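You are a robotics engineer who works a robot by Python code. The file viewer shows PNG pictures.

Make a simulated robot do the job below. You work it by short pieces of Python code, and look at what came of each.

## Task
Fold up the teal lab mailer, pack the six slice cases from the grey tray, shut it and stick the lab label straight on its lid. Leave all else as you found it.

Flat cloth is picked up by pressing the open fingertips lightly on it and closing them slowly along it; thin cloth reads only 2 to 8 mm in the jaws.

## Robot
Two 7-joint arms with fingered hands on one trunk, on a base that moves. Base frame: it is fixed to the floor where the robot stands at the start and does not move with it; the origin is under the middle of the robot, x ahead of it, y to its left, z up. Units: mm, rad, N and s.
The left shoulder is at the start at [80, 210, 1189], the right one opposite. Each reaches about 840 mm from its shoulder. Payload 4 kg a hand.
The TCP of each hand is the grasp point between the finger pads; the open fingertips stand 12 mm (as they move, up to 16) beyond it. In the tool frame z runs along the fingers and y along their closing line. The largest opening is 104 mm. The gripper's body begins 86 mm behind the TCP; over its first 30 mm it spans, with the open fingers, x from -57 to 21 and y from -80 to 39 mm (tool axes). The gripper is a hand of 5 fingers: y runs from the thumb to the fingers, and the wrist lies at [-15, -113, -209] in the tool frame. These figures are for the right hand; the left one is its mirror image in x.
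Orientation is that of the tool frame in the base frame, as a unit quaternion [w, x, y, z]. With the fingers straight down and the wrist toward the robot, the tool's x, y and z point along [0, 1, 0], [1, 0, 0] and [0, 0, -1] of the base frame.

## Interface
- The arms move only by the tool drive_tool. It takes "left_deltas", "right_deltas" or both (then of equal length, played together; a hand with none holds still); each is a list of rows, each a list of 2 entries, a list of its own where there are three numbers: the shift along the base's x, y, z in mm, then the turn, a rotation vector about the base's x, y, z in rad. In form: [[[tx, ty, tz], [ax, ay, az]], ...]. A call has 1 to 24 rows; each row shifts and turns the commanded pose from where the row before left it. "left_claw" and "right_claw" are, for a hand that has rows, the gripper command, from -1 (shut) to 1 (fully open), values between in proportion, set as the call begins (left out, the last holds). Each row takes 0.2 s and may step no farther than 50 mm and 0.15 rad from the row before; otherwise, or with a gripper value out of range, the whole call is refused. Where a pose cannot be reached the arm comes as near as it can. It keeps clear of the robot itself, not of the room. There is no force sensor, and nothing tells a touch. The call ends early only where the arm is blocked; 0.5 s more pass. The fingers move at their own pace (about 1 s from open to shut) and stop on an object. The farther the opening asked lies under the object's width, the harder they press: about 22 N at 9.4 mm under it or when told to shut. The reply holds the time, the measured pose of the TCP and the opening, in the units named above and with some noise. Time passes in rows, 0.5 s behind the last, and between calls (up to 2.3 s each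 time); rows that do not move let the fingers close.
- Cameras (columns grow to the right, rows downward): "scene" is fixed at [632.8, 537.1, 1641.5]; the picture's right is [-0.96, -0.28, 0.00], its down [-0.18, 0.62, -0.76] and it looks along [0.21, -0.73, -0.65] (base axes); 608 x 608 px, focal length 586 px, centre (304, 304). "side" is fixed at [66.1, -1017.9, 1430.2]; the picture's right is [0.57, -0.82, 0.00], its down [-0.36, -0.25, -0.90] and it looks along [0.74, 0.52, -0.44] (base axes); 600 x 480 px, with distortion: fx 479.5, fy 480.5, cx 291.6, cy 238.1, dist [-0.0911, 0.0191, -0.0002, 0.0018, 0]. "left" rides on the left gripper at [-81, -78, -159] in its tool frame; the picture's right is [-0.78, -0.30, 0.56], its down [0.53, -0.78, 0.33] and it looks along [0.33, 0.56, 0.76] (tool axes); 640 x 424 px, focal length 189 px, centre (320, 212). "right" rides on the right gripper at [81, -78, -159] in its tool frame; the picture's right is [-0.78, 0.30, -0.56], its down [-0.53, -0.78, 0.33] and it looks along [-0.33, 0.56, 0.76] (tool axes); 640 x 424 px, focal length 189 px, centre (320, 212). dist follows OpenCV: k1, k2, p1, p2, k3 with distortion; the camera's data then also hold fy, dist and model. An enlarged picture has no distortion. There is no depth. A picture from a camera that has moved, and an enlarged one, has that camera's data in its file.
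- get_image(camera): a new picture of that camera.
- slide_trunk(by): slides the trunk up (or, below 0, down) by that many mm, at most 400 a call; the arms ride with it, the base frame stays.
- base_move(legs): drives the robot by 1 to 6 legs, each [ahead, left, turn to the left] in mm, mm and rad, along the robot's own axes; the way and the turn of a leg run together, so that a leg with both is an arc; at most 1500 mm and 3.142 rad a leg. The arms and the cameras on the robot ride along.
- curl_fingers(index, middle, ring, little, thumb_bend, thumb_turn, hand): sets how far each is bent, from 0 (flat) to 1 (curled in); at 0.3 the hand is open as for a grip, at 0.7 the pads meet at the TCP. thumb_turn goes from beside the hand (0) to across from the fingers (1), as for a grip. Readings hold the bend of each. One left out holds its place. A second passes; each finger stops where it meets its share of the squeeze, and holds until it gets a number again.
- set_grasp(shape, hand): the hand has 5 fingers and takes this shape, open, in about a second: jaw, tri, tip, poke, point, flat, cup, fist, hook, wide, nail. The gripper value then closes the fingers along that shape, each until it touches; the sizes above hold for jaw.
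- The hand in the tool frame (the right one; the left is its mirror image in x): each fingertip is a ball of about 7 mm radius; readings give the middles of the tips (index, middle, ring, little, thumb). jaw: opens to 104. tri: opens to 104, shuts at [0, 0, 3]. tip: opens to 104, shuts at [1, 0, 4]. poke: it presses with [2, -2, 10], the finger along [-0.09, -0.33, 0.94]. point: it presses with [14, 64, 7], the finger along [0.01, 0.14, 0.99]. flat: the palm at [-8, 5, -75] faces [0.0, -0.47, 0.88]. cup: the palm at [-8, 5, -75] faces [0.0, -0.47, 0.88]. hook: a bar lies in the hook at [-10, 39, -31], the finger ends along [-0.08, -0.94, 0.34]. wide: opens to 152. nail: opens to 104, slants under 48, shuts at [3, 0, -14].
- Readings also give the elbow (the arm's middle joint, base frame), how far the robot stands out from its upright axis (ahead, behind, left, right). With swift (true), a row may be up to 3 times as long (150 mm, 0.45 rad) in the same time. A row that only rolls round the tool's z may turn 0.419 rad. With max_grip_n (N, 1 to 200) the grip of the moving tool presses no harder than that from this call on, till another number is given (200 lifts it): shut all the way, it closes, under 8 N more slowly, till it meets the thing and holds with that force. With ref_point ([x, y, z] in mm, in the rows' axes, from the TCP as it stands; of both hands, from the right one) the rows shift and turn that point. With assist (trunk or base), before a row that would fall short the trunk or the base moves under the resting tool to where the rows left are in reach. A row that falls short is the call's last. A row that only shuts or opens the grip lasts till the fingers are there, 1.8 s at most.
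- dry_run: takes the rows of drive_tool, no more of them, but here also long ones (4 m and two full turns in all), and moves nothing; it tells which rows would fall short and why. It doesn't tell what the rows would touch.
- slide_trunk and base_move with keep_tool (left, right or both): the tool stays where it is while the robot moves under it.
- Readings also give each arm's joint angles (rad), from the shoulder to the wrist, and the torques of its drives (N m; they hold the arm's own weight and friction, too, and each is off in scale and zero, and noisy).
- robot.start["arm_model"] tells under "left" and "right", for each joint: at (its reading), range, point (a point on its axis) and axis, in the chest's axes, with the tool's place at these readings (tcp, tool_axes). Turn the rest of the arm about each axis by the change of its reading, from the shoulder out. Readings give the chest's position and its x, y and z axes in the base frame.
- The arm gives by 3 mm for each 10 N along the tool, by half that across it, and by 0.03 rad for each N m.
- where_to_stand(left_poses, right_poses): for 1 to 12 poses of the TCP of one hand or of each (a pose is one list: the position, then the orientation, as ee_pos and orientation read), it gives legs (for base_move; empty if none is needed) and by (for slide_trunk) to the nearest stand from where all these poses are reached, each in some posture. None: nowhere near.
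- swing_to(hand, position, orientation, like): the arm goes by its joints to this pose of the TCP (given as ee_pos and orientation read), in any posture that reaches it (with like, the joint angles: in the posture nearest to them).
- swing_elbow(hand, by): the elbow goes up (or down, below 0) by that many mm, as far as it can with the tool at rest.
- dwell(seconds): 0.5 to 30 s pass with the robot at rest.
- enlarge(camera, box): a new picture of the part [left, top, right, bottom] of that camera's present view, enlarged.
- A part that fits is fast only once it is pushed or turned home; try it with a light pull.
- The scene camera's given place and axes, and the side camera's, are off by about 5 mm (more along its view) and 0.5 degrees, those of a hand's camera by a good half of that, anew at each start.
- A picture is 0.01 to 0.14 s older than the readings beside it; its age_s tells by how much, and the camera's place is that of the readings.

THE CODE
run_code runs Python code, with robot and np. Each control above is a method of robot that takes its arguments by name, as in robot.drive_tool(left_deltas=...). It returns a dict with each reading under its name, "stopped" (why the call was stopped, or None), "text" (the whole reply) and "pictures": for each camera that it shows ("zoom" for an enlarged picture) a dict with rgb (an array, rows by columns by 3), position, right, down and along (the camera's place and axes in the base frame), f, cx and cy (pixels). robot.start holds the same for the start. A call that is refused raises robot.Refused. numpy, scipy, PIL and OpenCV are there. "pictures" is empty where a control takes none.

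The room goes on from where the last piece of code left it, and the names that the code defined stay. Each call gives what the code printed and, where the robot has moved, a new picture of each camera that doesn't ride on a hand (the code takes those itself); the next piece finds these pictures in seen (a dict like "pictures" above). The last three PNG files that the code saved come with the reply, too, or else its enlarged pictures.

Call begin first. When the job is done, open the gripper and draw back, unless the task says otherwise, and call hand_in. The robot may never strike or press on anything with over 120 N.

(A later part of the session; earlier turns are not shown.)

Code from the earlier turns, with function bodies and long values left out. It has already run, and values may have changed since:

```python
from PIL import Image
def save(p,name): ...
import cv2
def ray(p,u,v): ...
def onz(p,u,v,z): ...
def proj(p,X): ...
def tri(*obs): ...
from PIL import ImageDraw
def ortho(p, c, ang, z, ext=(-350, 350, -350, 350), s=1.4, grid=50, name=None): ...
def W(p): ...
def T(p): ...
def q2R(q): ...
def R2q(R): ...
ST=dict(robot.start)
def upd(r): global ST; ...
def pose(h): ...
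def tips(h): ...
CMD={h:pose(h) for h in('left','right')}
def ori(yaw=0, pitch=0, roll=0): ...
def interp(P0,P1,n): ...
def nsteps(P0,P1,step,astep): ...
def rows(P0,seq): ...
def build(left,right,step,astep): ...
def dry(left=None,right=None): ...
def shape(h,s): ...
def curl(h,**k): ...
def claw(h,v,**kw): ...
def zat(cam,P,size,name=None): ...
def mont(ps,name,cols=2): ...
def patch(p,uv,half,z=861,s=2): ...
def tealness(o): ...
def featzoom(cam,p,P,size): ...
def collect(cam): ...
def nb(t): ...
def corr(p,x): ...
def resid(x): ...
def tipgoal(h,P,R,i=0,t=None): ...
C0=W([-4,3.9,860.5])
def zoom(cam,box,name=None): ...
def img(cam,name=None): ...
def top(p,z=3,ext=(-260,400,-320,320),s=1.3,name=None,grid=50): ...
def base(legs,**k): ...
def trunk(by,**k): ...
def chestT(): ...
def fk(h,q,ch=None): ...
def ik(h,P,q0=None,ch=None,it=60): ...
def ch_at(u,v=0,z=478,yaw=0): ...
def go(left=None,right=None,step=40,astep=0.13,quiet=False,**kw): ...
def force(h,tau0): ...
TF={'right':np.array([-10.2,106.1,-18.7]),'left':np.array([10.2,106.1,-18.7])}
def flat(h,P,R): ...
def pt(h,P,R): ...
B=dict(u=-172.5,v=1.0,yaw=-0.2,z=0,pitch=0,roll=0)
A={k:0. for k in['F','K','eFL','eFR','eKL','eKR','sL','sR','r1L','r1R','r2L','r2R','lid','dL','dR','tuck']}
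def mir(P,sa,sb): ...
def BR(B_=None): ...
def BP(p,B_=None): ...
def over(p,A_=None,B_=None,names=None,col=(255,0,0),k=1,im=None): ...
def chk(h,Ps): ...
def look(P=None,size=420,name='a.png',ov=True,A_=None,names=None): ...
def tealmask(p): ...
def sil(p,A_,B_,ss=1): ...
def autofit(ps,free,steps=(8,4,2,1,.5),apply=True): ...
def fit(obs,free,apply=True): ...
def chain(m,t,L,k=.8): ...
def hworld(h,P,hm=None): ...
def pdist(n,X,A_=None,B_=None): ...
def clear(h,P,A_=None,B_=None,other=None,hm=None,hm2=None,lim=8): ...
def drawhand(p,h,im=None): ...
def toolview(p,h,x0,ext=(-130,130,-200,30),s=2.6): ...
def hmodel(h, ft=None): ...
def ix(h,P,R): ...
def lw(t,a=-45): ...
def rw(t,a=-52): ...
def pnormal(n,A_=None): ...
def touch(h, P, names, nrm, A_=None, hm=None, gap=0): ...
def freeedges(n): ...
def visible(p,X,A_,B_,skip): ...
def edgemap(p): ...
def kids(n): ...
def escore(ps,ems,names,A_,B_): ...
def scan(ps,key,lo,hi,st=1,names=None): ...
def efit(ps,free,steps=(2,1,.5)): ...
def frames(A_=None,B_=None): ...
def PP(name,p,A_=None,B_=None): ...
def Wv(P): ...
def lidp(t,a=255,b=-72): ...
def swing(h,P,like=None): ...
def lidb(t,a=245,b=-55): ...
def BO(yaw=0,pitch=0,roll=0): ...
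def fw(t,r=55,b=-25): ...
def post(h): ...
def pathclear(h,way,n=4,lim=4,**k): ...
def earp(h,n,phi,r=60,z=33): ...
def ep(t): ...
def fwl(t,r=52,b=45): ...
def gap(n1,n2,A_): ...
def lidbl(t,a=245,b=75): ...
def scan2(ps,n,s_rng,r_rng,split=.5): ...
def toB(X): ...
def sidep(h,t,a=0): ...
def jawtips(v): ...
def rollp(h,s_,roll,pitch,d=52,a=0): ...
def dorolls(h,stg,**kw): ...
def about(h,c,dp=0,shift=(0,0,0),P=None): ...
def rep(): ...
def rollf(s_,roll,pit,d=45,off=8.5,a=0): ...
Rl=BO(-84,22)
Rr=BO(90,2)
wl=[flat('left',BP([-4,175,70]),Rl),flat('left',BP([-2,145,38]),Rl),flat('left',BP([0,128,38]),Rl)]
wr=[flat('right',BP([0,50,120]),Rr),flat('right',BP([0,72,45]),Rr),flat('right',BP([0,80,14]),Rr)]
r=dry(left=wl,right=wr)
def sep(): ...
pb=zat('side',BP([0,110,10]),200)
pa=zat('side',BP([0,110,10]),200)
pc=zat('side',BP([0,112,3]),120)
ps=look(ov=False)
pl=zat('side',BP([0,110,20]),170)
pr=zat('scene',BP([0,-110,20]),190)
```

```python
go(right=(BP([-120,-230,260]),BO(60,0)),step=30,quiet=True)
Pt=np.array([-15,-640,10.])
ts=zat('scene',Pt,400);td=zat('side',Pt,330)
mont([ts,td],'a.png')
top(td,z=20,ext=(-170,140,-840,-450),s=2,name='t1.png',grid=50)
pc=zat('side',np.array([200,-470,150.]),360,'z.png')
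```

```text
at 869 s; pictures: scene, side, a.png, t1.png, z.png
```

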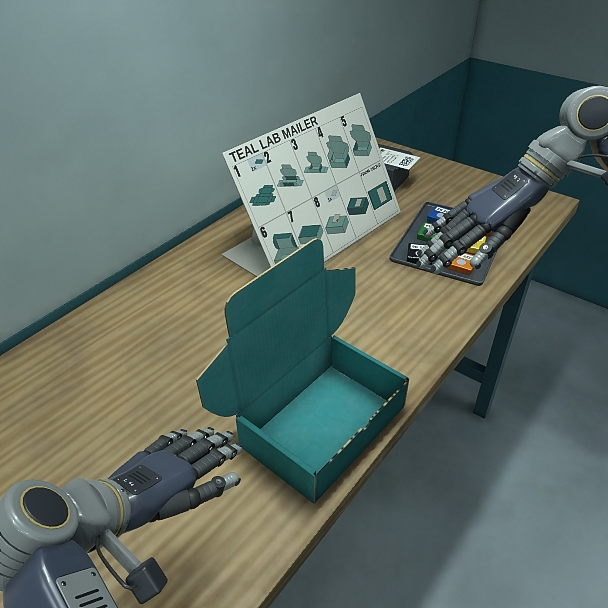

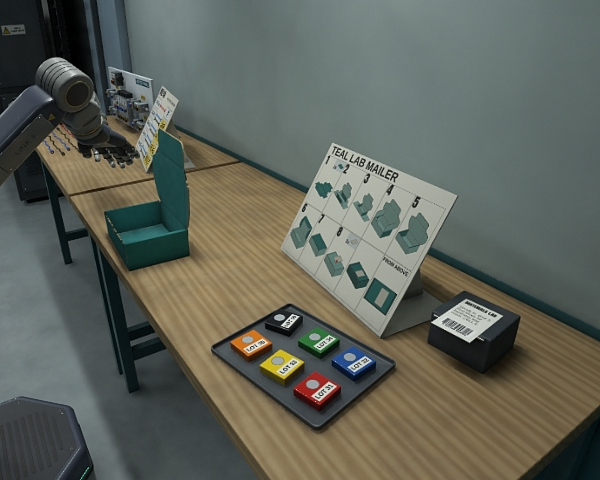

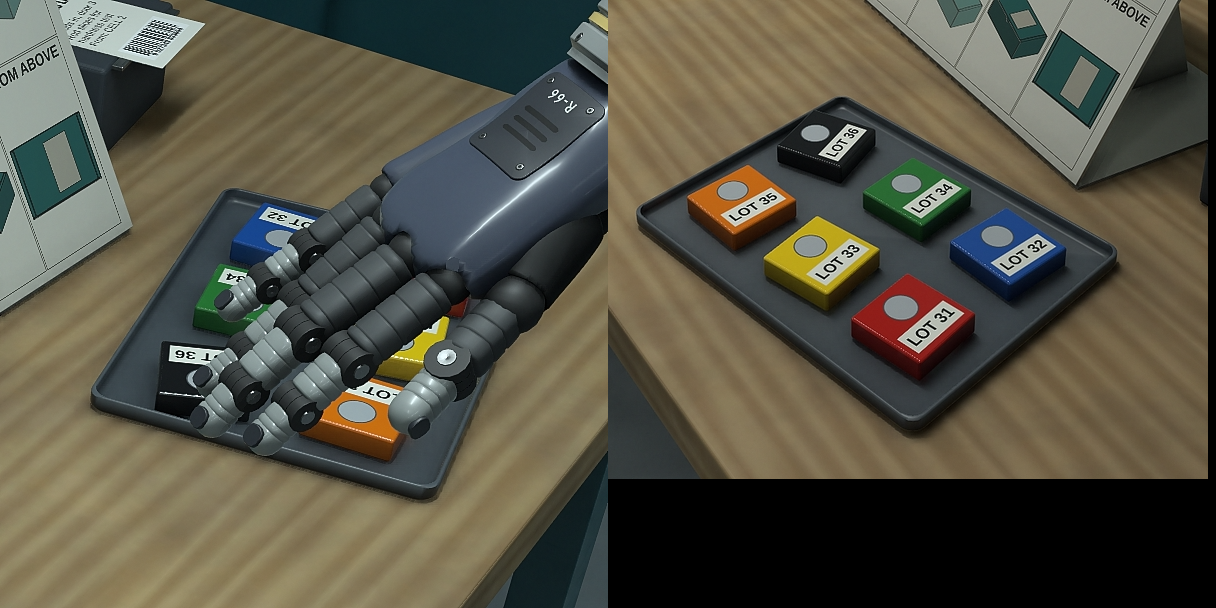

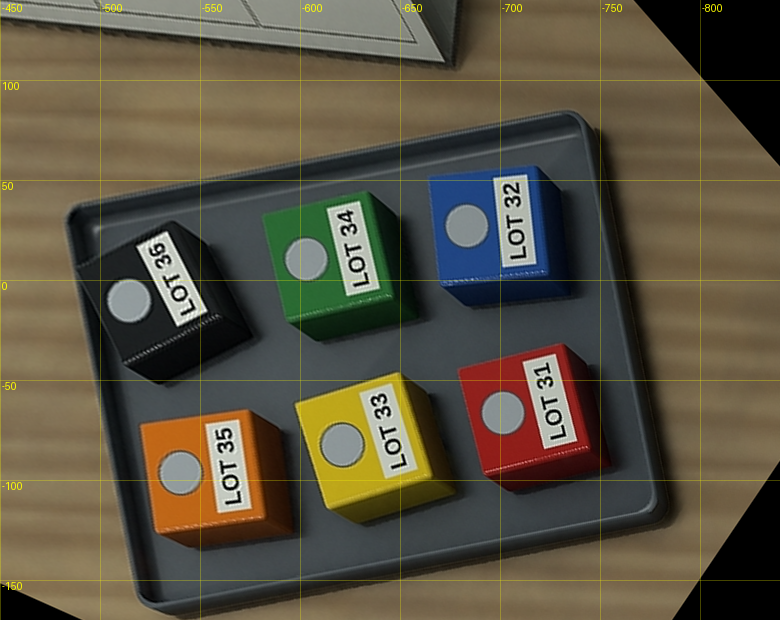

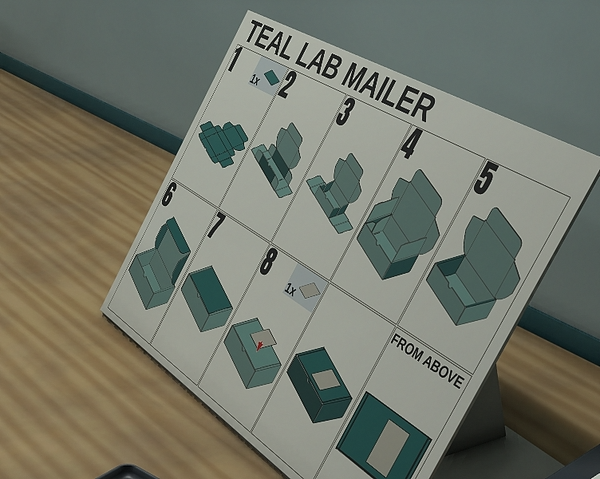

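```python
go(left=(np.array([-200,520,230.]),ori(-30,0)),right=(np.array([-190,-190,260.]),ori(20,0)),step=35)
post('left');post('right')
shape('right','tri');claw('right',1);upd(robot.dwell(seconds=1));print(ST['right_fingertips'])
ts=zat('scene',Pt,380);td=zat('side',Pt,330)
mont([ts,td],'a.png')
def discs(p):
    im=p['rgb'].astype(float);g=im.mean(2);sat=im.max(2)-im.min(2)
    m=((g>105)&(sat<28)&(im[...,2]>im[...,0]+2)).astype(np.uint8);m=cv2.morphologyEx(m,cv2.MORPH_OPEN,np.ones((5,5)))
    n,l,s,c=cv2.connectedComponentsWithStats(m);return [(c[i],s[i,4]) for i in range(1,n) if 200<s[i,4]<1400 and s[i,4]>.65*s[i,2]*s[i,3]]
for p in (ts,td):
    for c,s in discs(p): print(c.round(1),s,T(onz(p,*c,C0[2]+20)))
    print()
```

```text
left at [-199.7   521.26  230.6 ] err [0.3  1.26 0.6 ] aerr [-0.1  0.1  0.1] w 95.9
right at [-191.77 -188.62  259.3 ] err [-1.77  1.38 -0.7 ] aerr [ 0.2 -0.1  0. ] w 0.0
left [1.431, 1.126, -0.951, 1.607, 1.429, -1.595, -0.527] elbow [-539.96  578.99  269.8 ] chest [-638.26  103.53  410.4 ]
right [1.292, 1.222, -1.049, 1.948, 1.304, -1.524, 0.129] elbow [-501.08 -379.06  298.1 ] chest [-638.26  103.53  410.4 ]
[[8.6, 57.5, 3.5], [-9.2, 58.9, 4.7], [-25.1, -7.0, -55.1], [-36.6, -7.2, -61.2], [0.4, -60.4, 1.7]]
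[587.1 126.1] 1256 [ -71.86 -931.68   20.  ]
[440.1 155.5] 802 [ -10.52 -836.79   20.  ]
[442.1 273.4] 201 [ -71.39 -706.8    20.  ]
[199.9 383.3] 641 [ -10.51 -517.16   20.  ]
[359.3 416.6] 633 [ -96.81 -542.91   20.  ]

[206.8 132.7] 357 [ -10.28 -513.84   20.  ]
[298.  183.3] 419 [  10.28 -602.7    20.  ]
[124.1 190.4] 354 [ -96.67 -539.81   20.  ]
[388.9 235.8] 497 [  27.13 -682.97   20.  ]
[201.9 245.8] 445 [ -82.54 -620.74   20.  ]
[292.4 307.3] 569 [ -66.63 -701.17   20.  ]
at 874 s; pictures: scene, side, a.png
```

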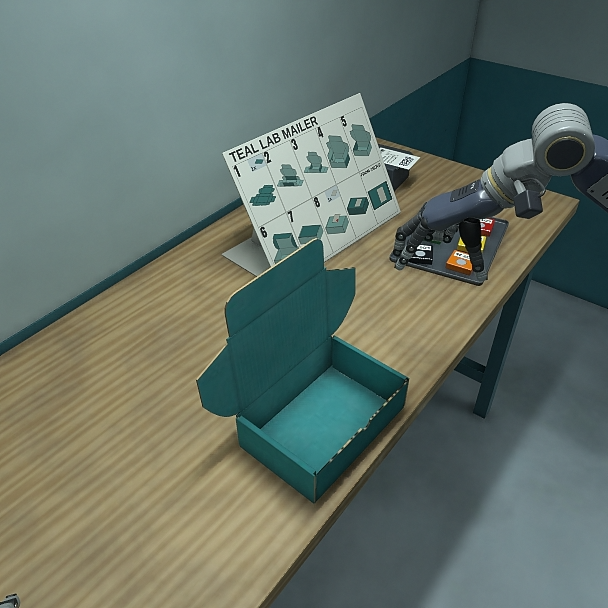

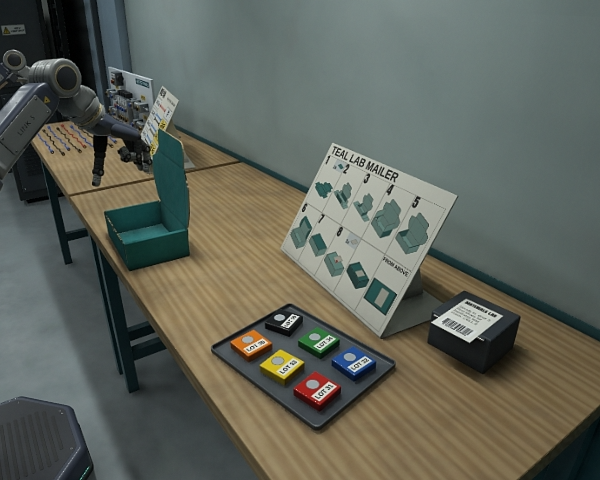

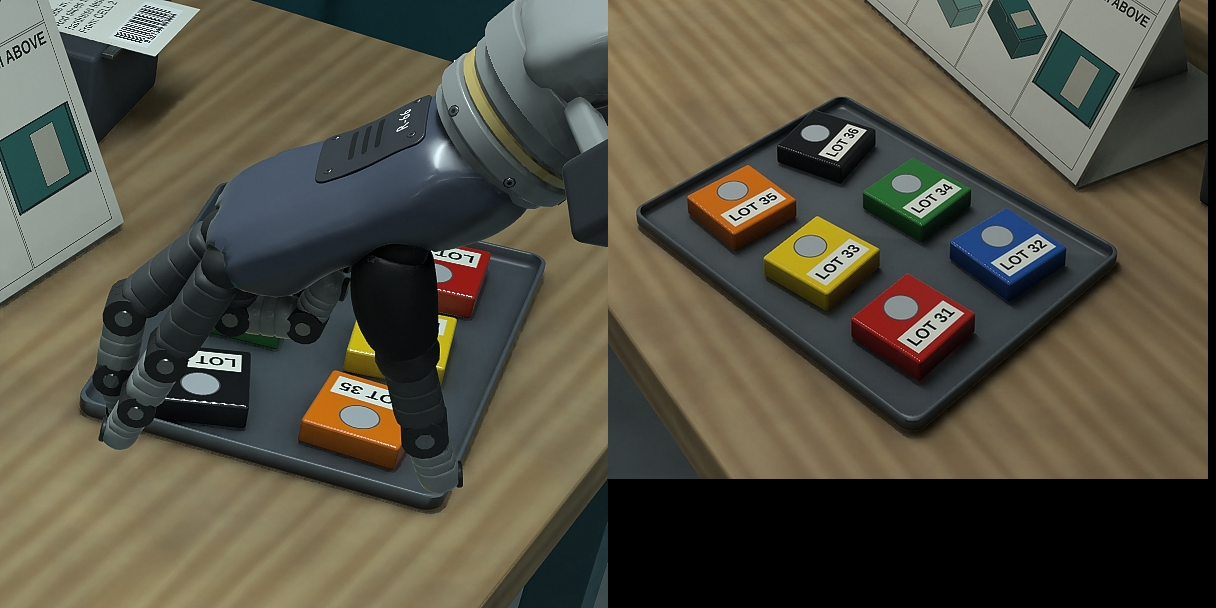

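```python
print([ (T(X),e) for X,e in (tri((ts,199.9,383.3),(td,206.8,132.7)),tri((ts,359.3,416.6),(td,124.1,190.4)))])
cam=T(td['position']);print(cam)
def lift(x,y,z0,z1):
    p=np.array([140-y/2,-450-x/2,z0]);return cam+(p-cam)*(cam[2]-z1)/(cam[2]-z0)
cs={'black':[(77,268),(173,222),(220,316),(124,363)],'green':[(262,213),(367,192),(391,296),(286,319)],'blue':[(428,178),(537,167),(548,272),(440,284)],'orange':[(140,423),(248,409),(264,517),(156,531)],'yellow':[(294,403),(398,372),(431,477),(327,508)],'red':[(458,369),(563,343),(589,448),(484,474)]}
CASE={}
for k,c in cs.items():
    X=np.array([lift(x,y,20,21) for x,y in c]);d=X[0]+X[1]-X[2]-X[3];e=X[0]+X[3]-X[1]-X[2]
    yaw=(np.degrees(np.arctan2(d[1],d[0]))+np.degrees(np.arctan2(-e[0],e[1])))/2
    CASE[k]=(X.mean(0),yaw);print(k,X.mean(0),round(yaw,1),np.linalg.norm(d)/2,np.linalg.norm(e)/2)
for z in (2,3,4,5,6): print(z,lift(611,467,20,z),lift(589,448,20,21))
# tray corners
for a,b in (((82,405),(234,100)),((432,492),(31,212))): X,e=tri((ts,*a),(td,*b));print(T(X),e)
t1=top(td,z=11,ext=(-190,110,-800,-460),s=2,grid=50);t2=top(ts,z=11,ext=(-190,110,-800,-460),s=2,grid=50)
mont([t1,t2],'t1.png')
```

```text
[(array([ -11.31, -515.46,   21.3 ]), [0.0, 0.0]), (array([ -97.36, -541.3 ,   21.2 ]), [0.0, 0.0])]
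[ -423.51 -1175.01   570.04]
black [  -6.88 -525.43   21.  ] 26.1 52.675381773982394 53.23747538613937
green [  11.71 -614.27   21.  ] 12.4 53.756059976317545 53.542483491889676
blue [  26.56 -695.     21.  ] 6.1 52.96599295317982 54.45469076031248
orange [ -95.6  -552.13   21.  ] 7.9 54.490130011937026 54.352817412290364
yellow [ -80.62 -632.24   21.  ] 17.0 54.93175837459406 54.16229445993988
red [ -64.9  -712.59   21.  ] 13.9 53.987250015944916 53.98725001594493
2 [ -82.7  -741.77    2.  ] [ -84.62 -745.28   21.  ]
3 [ -83.3  -742.53    3.  ] [ -84.62 -745.28   21.  ]
4 [ -83.9 -743.3    4. ] [ -84.62 -745.28   21.  ]
5 [ -84.5  -744.06    5.  ] [ -84.62 -745.28   21.  ]
6 [ -85.1  -744.82    6.  ] [ -84.62 -745.28   21.  ]
[  40.5  -474.05    8.  ] [0.7, 0.7]
[-156.37 -514.25   11.8 ] [1.4, 1.4]
at 874 s; pictures: t1.png
```

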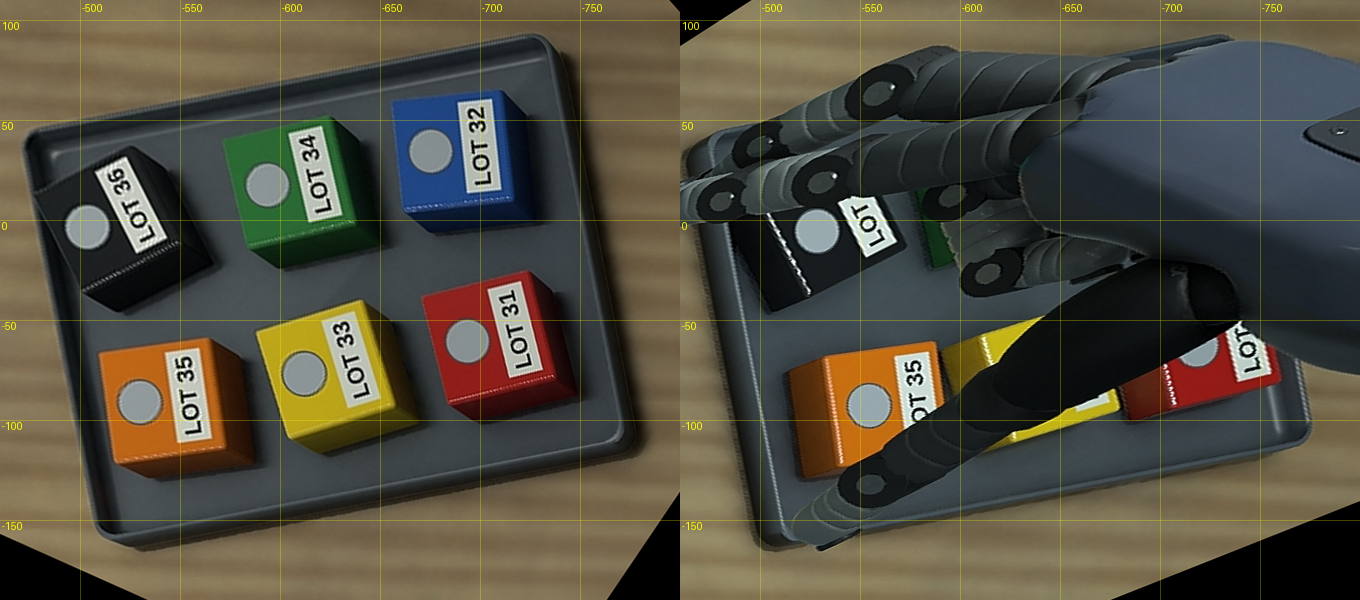

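```python
print(ST['robot x, y, heading'],{k:v for k,v in ST.items() if 'stands' in k or 'out' in k})
picks={k:(np.array([c[0],c[1],17.5]),ori(y)) for k,(c,y) in CASE.items()}
places=[(BP([5,b,17]),BO(0)) for b in (58,0,-58)]
for u,v,z in ((-600,-130,410),(-570,-130,410),(-570,-130,470),(-540,-130,470),(-570,-100,470)):
    ch=ch_at(u,v,0,z);out=[]
    for P in list(picks.values())+places+[(places[0][0]+[0,0,120],places[0][1]),(np.array([-130,-250,140.]),ori(0))]:
        q,e,a=ik('right',P,q0=[.8,.7,-.7,1.2,1.2,-1.3,0],ch=ch);out.append((round(e),round(q[3],1),round(q[5],1),round(q[1],1)))
    print(u,v,z,out)
hmT=hmodel('right');print(ST['right_fingertips'])
```

```text
[316.4, 254.1, -0.371] {'stands out': [554.0, 270.0, 541.0, 556.0], "left joints allow a turn about the tool's z of": [1.745, -2.443], "right joints allow a turn about the tool's z of": [1.571, -2.094], 'left hand out of reach, approached as far as the arm can': 'row 4 (row 4: joint 4 at its end (1 is at the shoulder); short by 25.0 mm and 0.105 rad)', 'right hand out of reach, approached as far as the arm can': 'row 1'}
-600 -130 410 [(28, np.float64(0.7), np.float64(-2.0), np.float64(1.6)), (0, np.float64(0.4), np.float64(-1.9), np.float64(1.8)), (20, np.float64(0.1), np.float64(-1.5), np.float64(1.9)), (71, np.float64(1.3), np.float64(-2.0), np.float64(1.4)), (0, np.float64(0.6), np.float64(-2.0), np.float64(2.0)), (25, np.float64(0.4), np.float64(-1.8), np.float64(1.9)), (0, np.float64(1.7), np.float64(-2.0), np.float64(2.1)), (0, np.float64(1.8), np.float64(-2.0), np.float64(2.1)), (0, np.float64(1.9), np.float64(-2.0), np.float64(2.1)), (29, np.float64(1.5), np.float64(-2.0), np.float64(2.1)), (72, np.float64(1.6), np.float64(-2.0), np.float64(2.1))]
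-570 -130 410 [(57, np.float64(0.7), np.float64(-2.0), np.float64(1.7)), (0, np.float64(0.6), np.float64(-2.0), np.float64(1.7)), (14, np.float64(0.2), np.float64(-1.6), np.float64(1.9)), (82, np.float64(1.5), np.float64(-2.0), np.float64(1.3)), (0, np.float64(0.7), np.float64(-2.0), np.float64(2.1)), (25, np.float64(0.4), np.float64(-1.9), np.float64(1.9)), (4, np.float64(1.8), np.float64(-2.0), np.float64(2.1)), (2, np.float64(1.9), np.float64(-2.0), np.float64(2.1)), (0, np.float64(2.0), np.float64(-2.0), np.float64(2.1)), (34, np.float64(1.6), np.float64(-2.0), np.float64(2.1)), (93, np.float64(1.7), np.float64(-2.0), np.float64(2.1))]
-570 -130 470 [(618, np.float64(2.5), np.float64(-2.0), np.float64(2.1)), (705, np.float64(2.5), np.float64(-2.0), np.float64(2.1)), (163, np.float64(1.0), np.float64(-0.7), np.float64(-1.1)), (110, np.float64(1.3), np.float64(-1.2), np.float64(-1.1)), (137, np.float64(1.2), np.float64(-1.1), np.float64(-1.1)), (157, np.float64(1.1), np.float64(-0.8), np.float64(-1.1)), (181, np.float64(2.5), np.float64(-2.0), np.float64(2.1)), (185, np.float64(2.5), np.float64(-2.0), np.float64(2.1)), (174, np.float64(2.5), np.float64(-2.0), np.float64(2.1)), (0, np.float64(1.6), np.float64(-2.0), np.float64(2.1)), (411, np.float64(2.5), np.float64(-2.0), np.float64(2.1))]
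-540 -130 470 [(599, np.float64(2.5), np.float64(-2.0), np.float64(2.1)), (690, np.float64(2.5), np.float64(-2.0), np.float64(2.1)), (156, np.float64(1.0), np.float64(-0.7), np.float64(-1.1)), (109, np.float64(1.4), np.float64(-1.2), np.float64(-1.1)), (135, np.float64(1.2), np.float64(-1.1), np.float64(-1.1)), (154, np.float64(1.2), np.float64(-0.9), np.float64(-1.1)), (185, np.float64(2.5), np.float64(-2.0), np.float64(2.1)), (193, np.float64(2.5), np.float64(-2.0), np.float64(2.1)), (188, np.float64(2.5), np.float64(-2.0), np.float64(2.1)), (205, np.float64(1.0), np.float64(-2.0), np.float64(2.1)), (396, np.float64(2.5), np.float64(-2.0), np.float64(2.1))]
-570 -100 470 [(638, np.float64(2.5), np.float64(-2.0), np.float64(2.1)), (729, np.float64(2.5), np.float64(-2.0), np.float64(2.1)), (173, np.float64(1.1), np.float64(-0.7), np.float64(-1.1)), (117, np.float64(1.3), np.float64(-1.1), np.float64(-1.1)), (146, np.float64(1.2), np.float64(-1.0), np.float64(-1.1)), (169, np.float64(1.1), np.float64(-0.8), np.float64(-1.1)), (184, np.float64(2.5), np.float64(-2.0), np.float64(2.1)), (181, np.float64(2.5), np.float64(-2.0), np.float64(2.1)), (189, np.float64(2.5), np.float64(-2.0), np.float64(2.1)), (4, np.float64(1.6), np.float64(-2.0), np.float64(2.1)), (425, np.float64(2.5), np.float64(-2.0), np.float64(2.1))]
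[[8.6, 57.5, 3.5], [-9.2, 58.9, 4.7], [-25.1, -7.0, -55.1], [-36.6, -7.2, -61.2], [0.4, -60.4, 1.7]]
at 874 s; pictures: none, as the robot has not moved
```

```python
for u,v,z in ((-620,-130,410),(-590,-130,410),(-590,-130,470),(-560,-130,470),(-590,-160,470),(-620,-160,470)):
    ch=ch_at(u,v,z);out=[]
    for P in list(picks.values())+places+[(places[0][0]+[0,0,120],places[0][1]),(np.array([-130,-300,140.]),ori(0))]:
        q,e,a=ik('right',P,q0=[.8,.7,-.7,1.2,1.2,-1.3,0],ch=ch);out.append(f'{e:.0f}/{q[3]:.1f}/{q[5]:.1f}/{q[1]:.1f}/{q[0]:.1f}')
    print(u,v,z,out)
```

```text
-620 -130 410 ['0/0.8/-1.1/0.9/0.8', '0/0.4/-1.0/1.1/0.8', '13/0.1/-0.8/1.2/0.7', '0/1.3/-1.2/0.6/1.1', '0/0.9/-1.2/0.9/1.1', '0/0.3/-1.1/1.1/0.9', '0/0.9/-1.3/0.9/-0.5', '0/1.1/-1.4/0.8/-0.3', '0/1.3/-1.4/0.7/-0.1', '0/1.1/-1.6/1.1/-0.4', '0/1.9/-1.6/0.7/0.8']
-590 -130 410 ['0/1.0/-1.1/0.8/0.9', '0/0.7/-1.0/1.0/0.9', '2/0.1/-0.9/1.2/0.7', '0/1.4/-1.2/0.6/1.2', '0/1.0/-1.2/0.8/1.2', '0/0.5/-1.1/1.0/1.1', '0/1.0/-1.4/0.9/-0.5', '0/1.2/-1.5/0.7/-0.3', '0/1.4/-1.5/0.6/-0.0', '0/1.2/-1.7/1.1/-0.4', '0/2.0/-1.7/0.6/0.8']
-590 -130 470 ['0/0.8/-1.0/0.8/0.9', '0/0.4/-0.9/1.0/0.8', '14/0.1/-0.8/1.1/0.7', '0/1.3/-1.1/0.5/1.2', '0/0.8/-1.1/0.8/1.1', '0/0.3/-1.0/1.0/1.0', '0/0.8/-1.2/0.8/-0.5', '0/1.1/-1.3/0.7/-0.3', '0/1.3/-1.3/0.5/-0.1', '0/1.1/-1.5/1.0/-0.4', '0/2.0/-1.5/0.3/0.9']
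-560 -130 470 ['0/0.9/-1.1/0.7/1.0', '0/0.7/-0.9/0.9/0.9', '3/0.1/-0.8/1.1/0.8', '0/1.4/-1.1/0.4/1.3', '0/1.0/-1.1/0.7/1.2', '0/0.5/-1.1/0.9/1.1', '0/0.9/-1.3/0.8/-0.5', '0/1.2/-1.4/0.6/-0.3', '0/1.4/-1.3/0.5/-0.0', '0/1.2/-1.6/0.9/-0.4', '0/2.1/-1.5/0.2/1.0']
-590 -160 470 ['0/0.9/-1.0/0.8/0.9', '0/0.6/-0.9/0.9/0.8', '4/0.1/-0.8/1.1/0.7', '0/1.3/-1.1/0.4/1.2', '0/1.0/-1.1/0.7/1.1', '0/0.5/-1.0/0.9/1.0', '0/0.7/-1.2/0.9/-0.6', '0/1.0/-1.3/0.8/-0.4', '0/1.2/-1.3/0.6/-0.2', '0/1.0/-1.5/1.0/-0.5', '0/2.0/-1.5/0.4/0.8']
-620 -160 470 ['0/0.7/-0.9/0.8/0.7', '0/0.4/-0.8/1.0/0.7', '16/0.1/-0.7/1.1/0.7', '0/1.2/-1.0/0.5/1.1', '0/0.8/-1.0/0.8/1.0', '0/0.3/-1.0/1.0/0.9', '0/0.5/-1.1/1.0/-0.7', '0/0.8/-1.2/0.8/-0.4', '0/1.1/-1.2/0.7/-0.2', '0/0.8/-1.4/1.1/-0.5', '0/1.9/-1.5/0.5/0.7']
at 874 s; pictures: none, as the robot has not moved
```

```python
go(left=(np.array([-240,640,200.]),ori(-10,0)),step=35)
base([[45,-280,0]])
post('left');post('right')
def cpose(k,z=17.5): c,y=CASE[k];return (np.array([c[0],c[1],z]),ori(y))
go(right=cpose('orange',90),right_claw=.33,step=35)
go(right=cpose('orange',42),step=20)
print(tips('right'),ST['right_fingertips'])
ps=look(P=CASE['orange'][0],size=200,ov=False)
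```

```text
left at [-240.86  641.38  199.5 ] err [-0.86  1.38 -0.5 ] aerr [0.  0.4 0.2] w 95.9
robot [-597.11 -180.7 ] -0.1503436441414631
left [1.621, 1.091, -0.948, 1.468, 1.323, -1.518, -0.557] elbow [-546.69  287.22  260.4 ] chest [-594.   -183.79  406.9 ]
right [1.286, 1.23, -1.045, 1.944, 1.304, -1.527, 0.133] elbow [-457.08 -662.62  298.1 ] chest [-594.   -183.79  406.9 ]
right at [ -97.08 -553.19   92.4 ] err [-1.49 -1.06  2.4 ] aerr [-0.   0.2 -0.2] w 68.2
right at [ -95.29 -552.29   42.5 ] err [ 0.31 -0.15  0.5 ] aerr [-0.   0.2 -0.2] w 68.2
[[ -55.76 -538.7    38.38]
 [ -52.97 -555.67   38.79]
 [ -98.73 -578.06   97.63]
 [ -97.37 -589.48  103.73]
 [-136.6  -558.05   40.02]] [[8.2, 41.0, 4.0], [-9.0, 41.5, 3.6], [-25.1, -7.0, -55.1], [-36.6, -7.2, -61.2], [-0.2, -41.7, 2.6]]
at 882 s; pictures: scene, side, a.png
```

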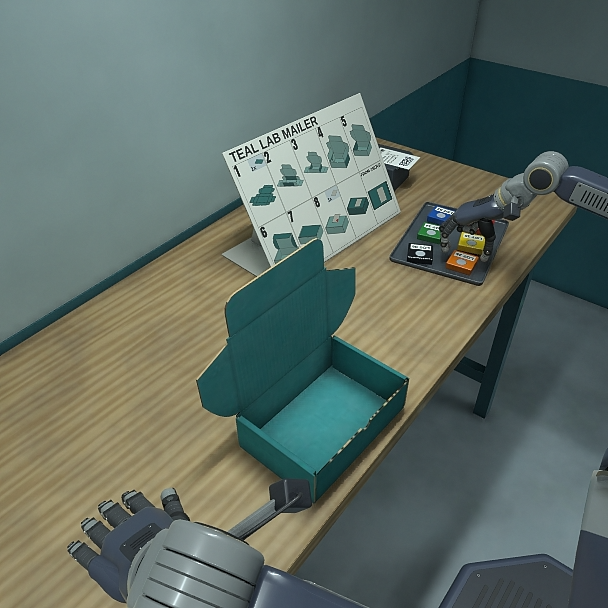

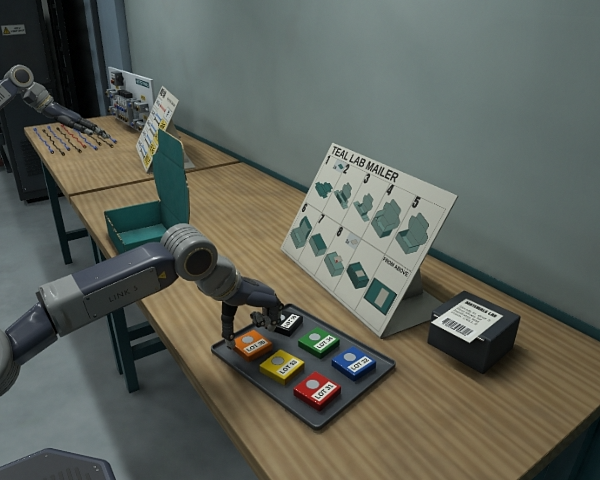

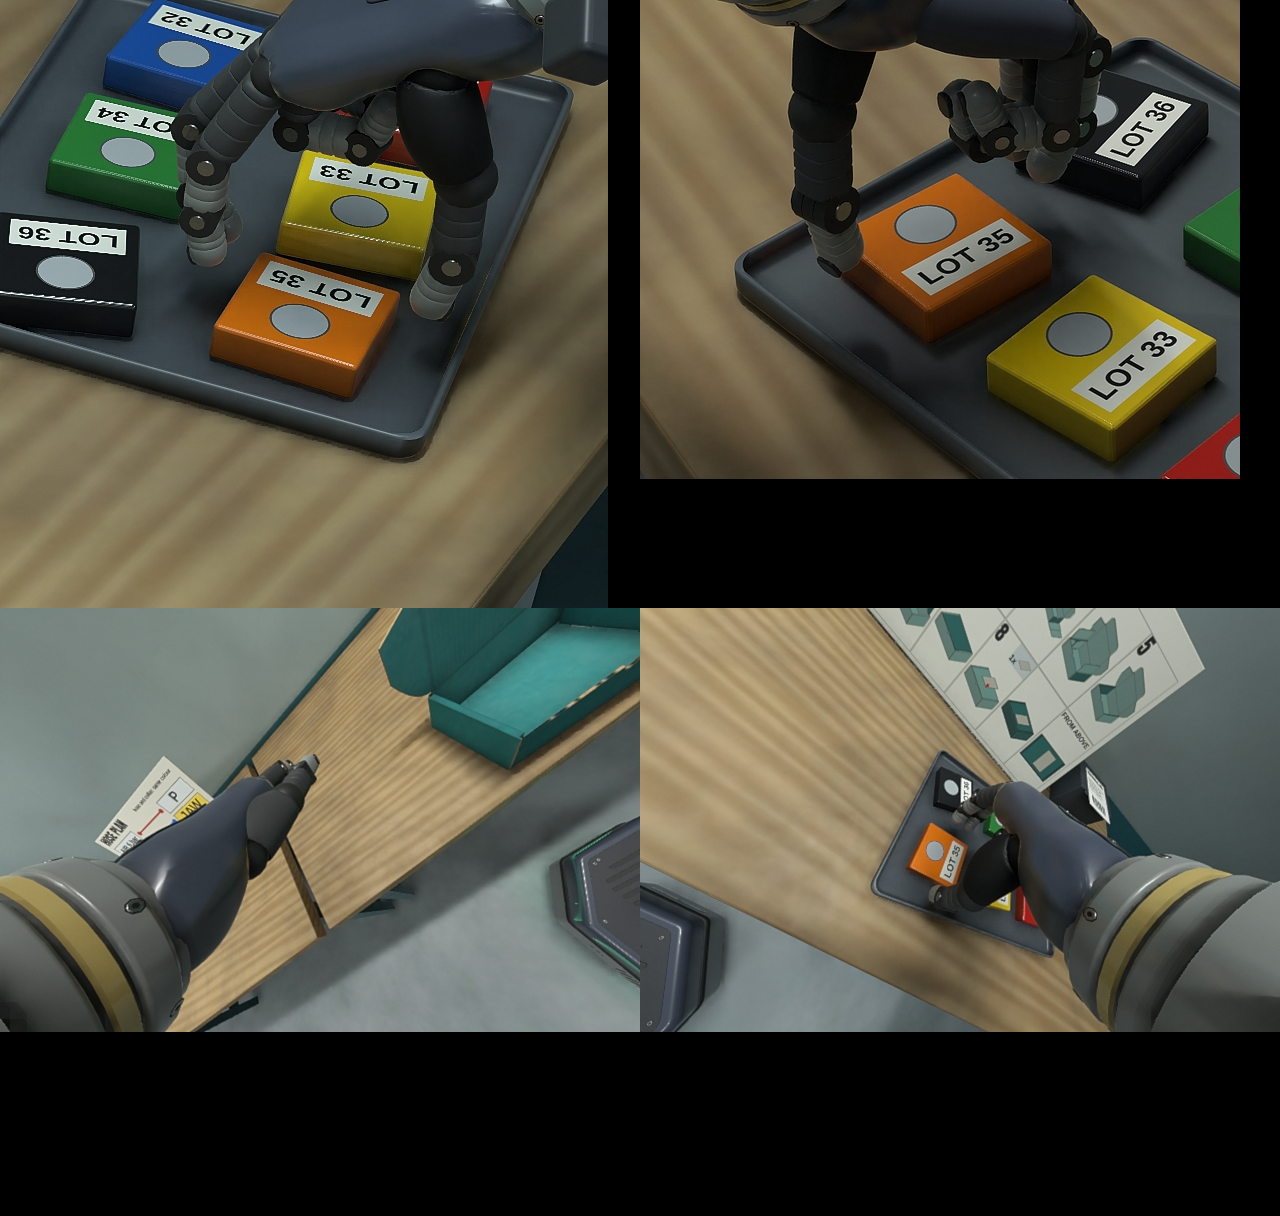

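```python
def tipov(p,hs=('right',)):
    im=Image.fromarray(p['rgb']);d=ImageDraw.Draw(im)
    for h in hs:
        for t in tips(h):
            X=W(t);u,v=proj(p,X);r=7*p['f']/((X-p['position'])@p['along']);d.ellipse([u-r,v-r,u+r,v+r],outline=(255,0,0))
    return im
ov1=[tipov(p) for p in ps[:2]]
go(right=cpose('orange',17),step=8)
claw('right',-1,max_grip_n=12);upd(robot.dwell(seconds=.5));print(ST['right_gripper_width'],ST['right_fingertips'])
go(right=cpose('orange',45),step=8);print(ST['right_gripper_width'])
ps=look(P=CASE['orange'][0]+[0,0,20],size=200,ov=False)
mont(ov1+ps[:2],'a.png')
```

```text
right at [ -96.85 -551.28   16.7 ] err [-1.25  0.85 -0.3 ] aerr [-0.   0.2 -0.2] w 68.2
49.9 [[9.0, 31.8, 3.8], [-8.2, 31.5, 3.9], [-25.2, -5.7, -64.6], [-36.1, -7.0, -69.1], [0.1, -34.1, 2.5]]
right at [ -96.05 -552.26   45.9 ] err [-0.45 -0.13  0.9 ] aerr [-0.   0.2 -0.2] w 49.9
49.9
at 886 s; pictures: scene, side, a.png
```

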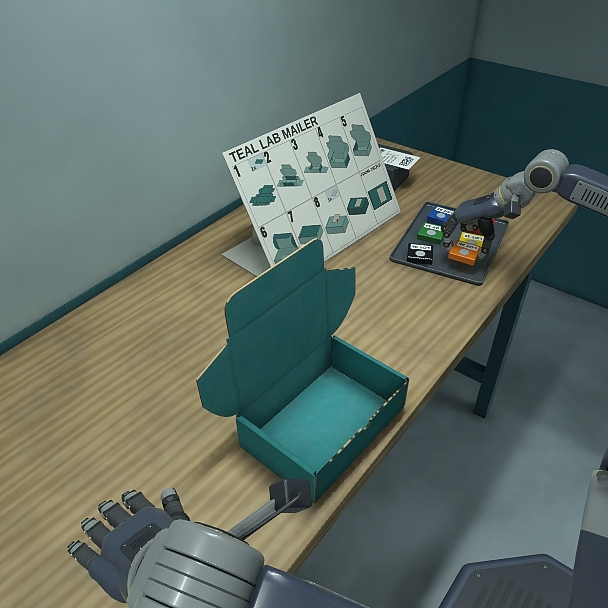

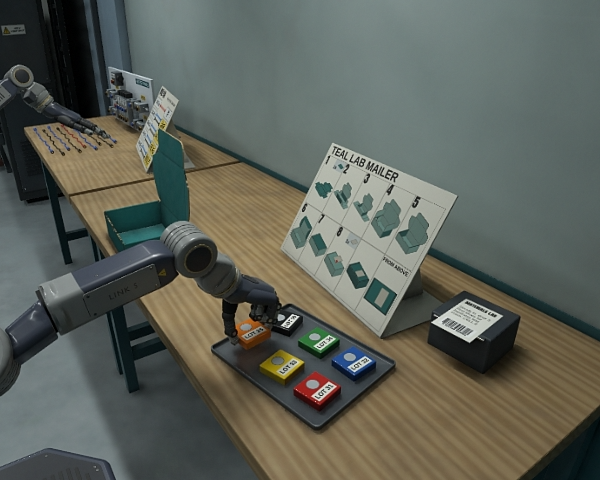

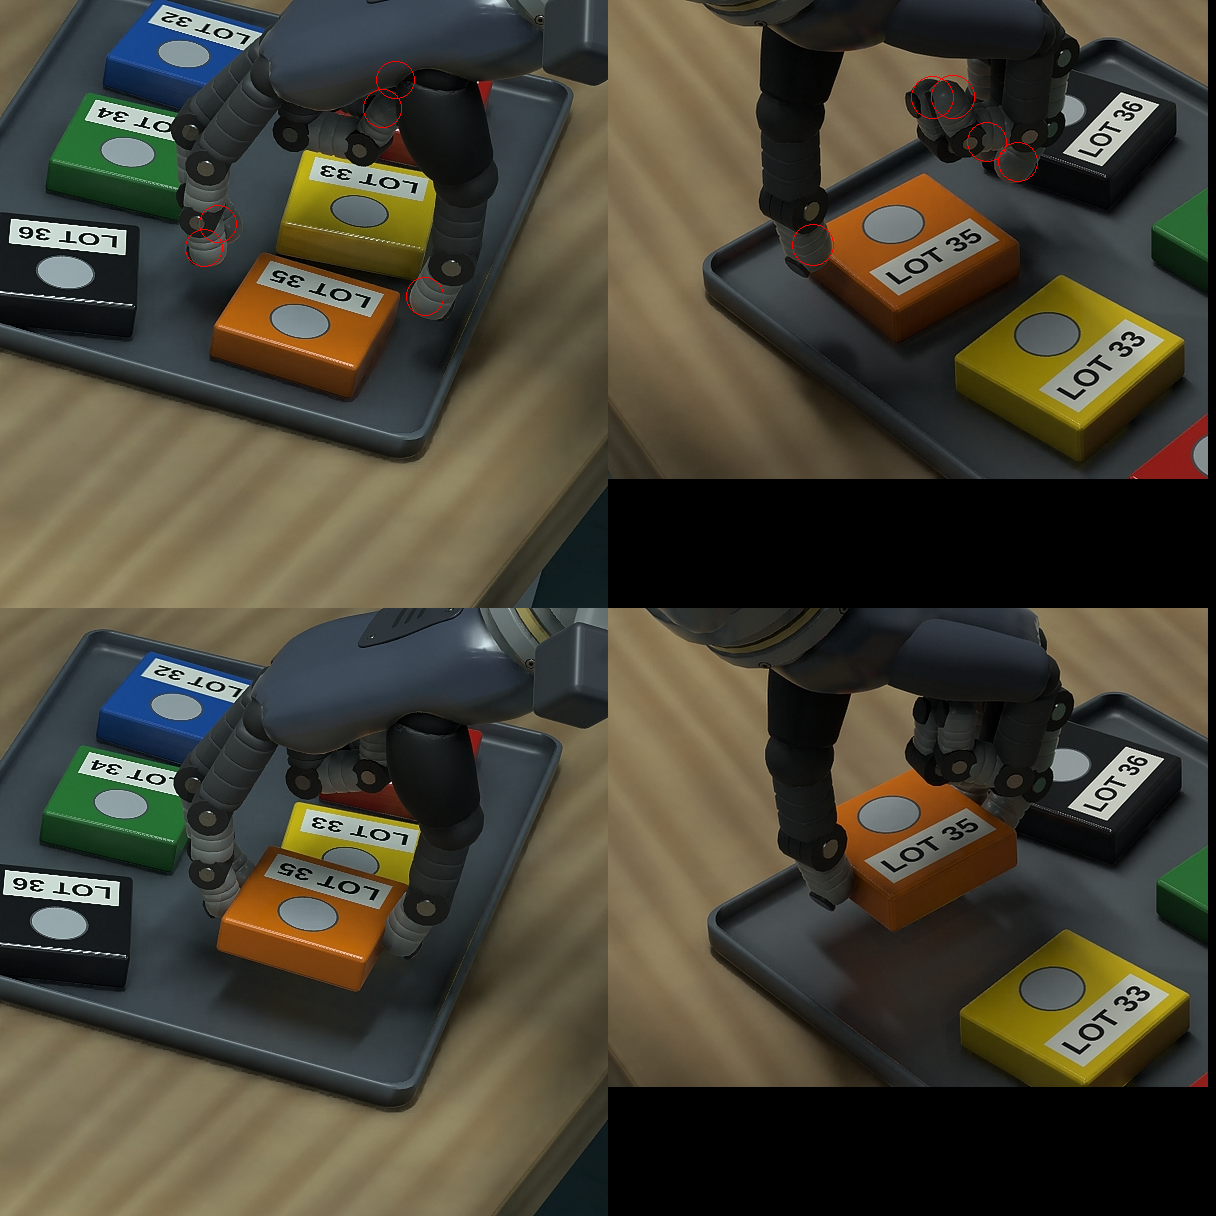

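```python
for b in (58,0,-56): print(b,clear('right',(BP([3,b,15.5]),BO(0)),lim=14))
def carry(b,z,a=3,yaw=0):
    go(right=(np.r_[CMD['right'][0][:2],125],None),step=25,quiet=True)
    way=[(np.array([-135,-330,135.]),BO(yaw)),(BP([-12,b,130]),BO(yaw)),(BP([a,b,95]),BO(yaw))]
    pathclear('right',way,lim=10)
    go(right=way,step=35,quiet=True);w=ST['right_gripper_width'];print('w',w)
    assert 46<w<56
    go(right=(BP([a,b,z+15]),BO(yaw)),step=18,quiet=True)
    e=pose('right')[0]-CMD['right'][0];e[2]=0
    go(right=(BP([a,b,z])-e*.7,BO(yaw)),step=5)
def letgo():
    claw('right',.28);go(right=(CMD['right'][0]+[0,0,30],None),step=10,quiet=True);go(right=(np.r_[CMD['right'][0][:2]+[-10,0],125],None),step=30,quiet=True)
carry(58,15.5)
ps=look(size=300,ov=False)
```

```text
58 base:miT 2, TABLE:miT 5
0 base:miT 2, TABLE:miT 5
-56 base:miT 2, eFR:li2 13, eKR:li1 8, sR:li1 11, r1R:li1 4, r2R:li1 4, TABLE:miT 5
path: clear
w 49.7
right at [-105.58   39.82   16.3 ] err [ 0.2  -1.28  0.8 ] aerr [ 0.1 -0.1 -0.1] w 48.8
at 895 s; pictures: scene, side, a.png
```

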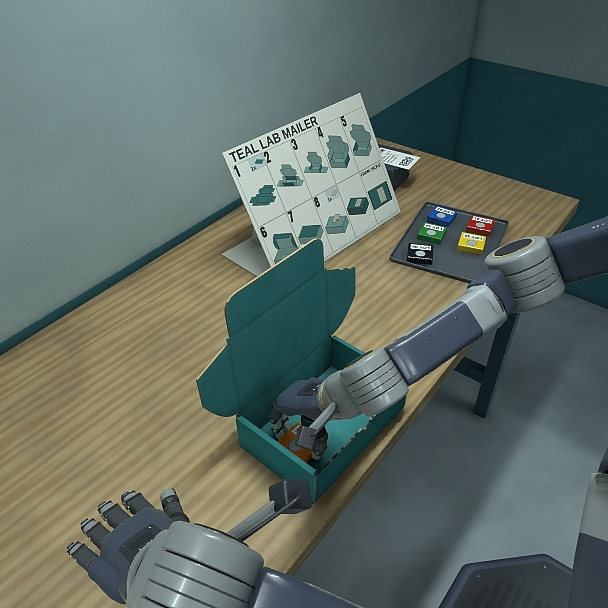

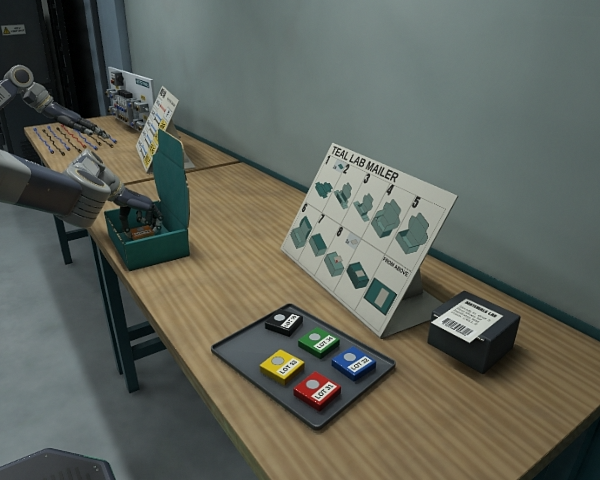

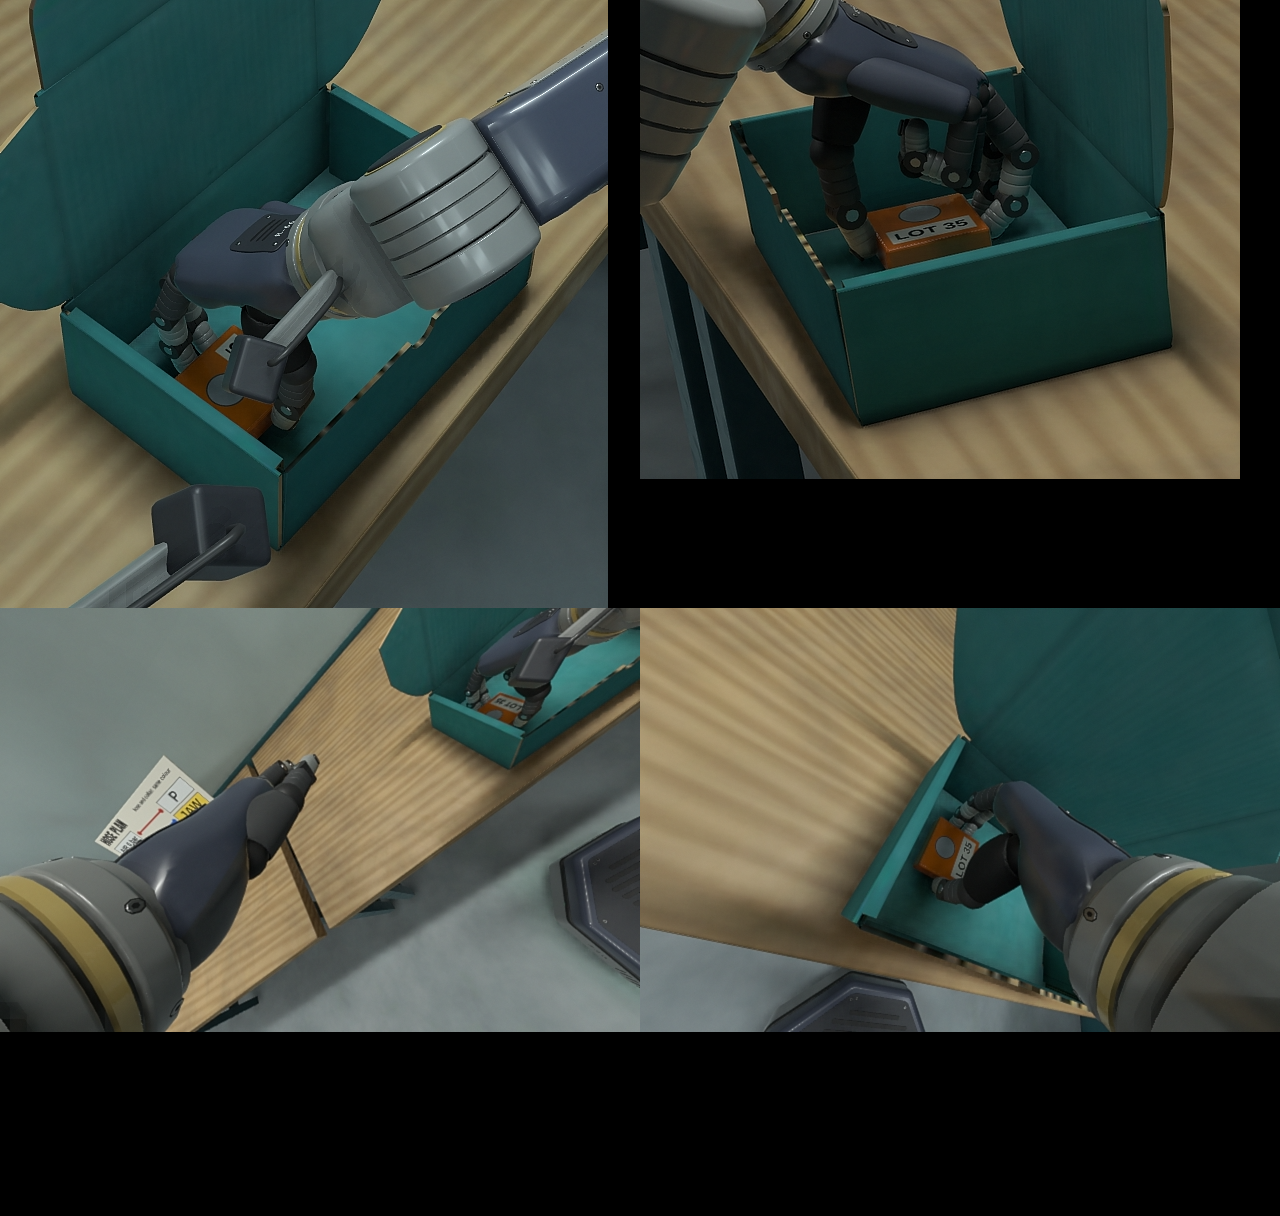

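```python
def pick(k):
    go(right=[(np.array([-135,-330,135.]),BO(0)),cpose(k,120),cpose(k,42)],right_claw=.33,step=35,quiet=True)
    e=pose('right')[0]-CMD['right'][0];e[2]=0
    P=cpose(k,17);go(right=(P[0]-.7*e,P[1]),step=8,quiet=True);print(k,'err',pose('right')[0]-P[0])
    claw('right',-1,max_grip_n=12);upd(robot.dwell(seconds=.5))
    go(right=cpose(k,45),step=8,quiet=True);w=ST['right_gripper_width'];print('w',w);assert 46<w<56
def boxview(z=19,name='t1.png'):
    p=zat('scene',BP([0,0,20]),300);q=zat('side',BP([0,0,30]),260)
    im=Image.fromarray(np.array(top(p,z=z,ext=(B['u']-110,B['u']+110,B['v']-150,B['v']+150),s=2,grid=50)));d=ImageDraw.Draw(im)
    def px(a,b): X=BP([a,b,0]);return ((B['v']+150-X[1])*2,(B['u']+110-X[0])*2)
    d.line([px(-74,-110),px(-74,110),px(74,110),px(74,-110),px(-74,-110)],fill=(255,0,0))
    for b in (58,1,-56): d.line([px(-24,b-27),px(-24,b+27),px(30,b+27),px(30,b-27),px(-24,b-27)],fill=(255,255,255))
    mont([p,q,im],name);return p,q
letgo();pick('yellow');boxview()
```

```text
yellow err [ 0.23  0.94 -0.2 ]
w 49.5
at 908 s; pictures: scene, side, t1.png
```

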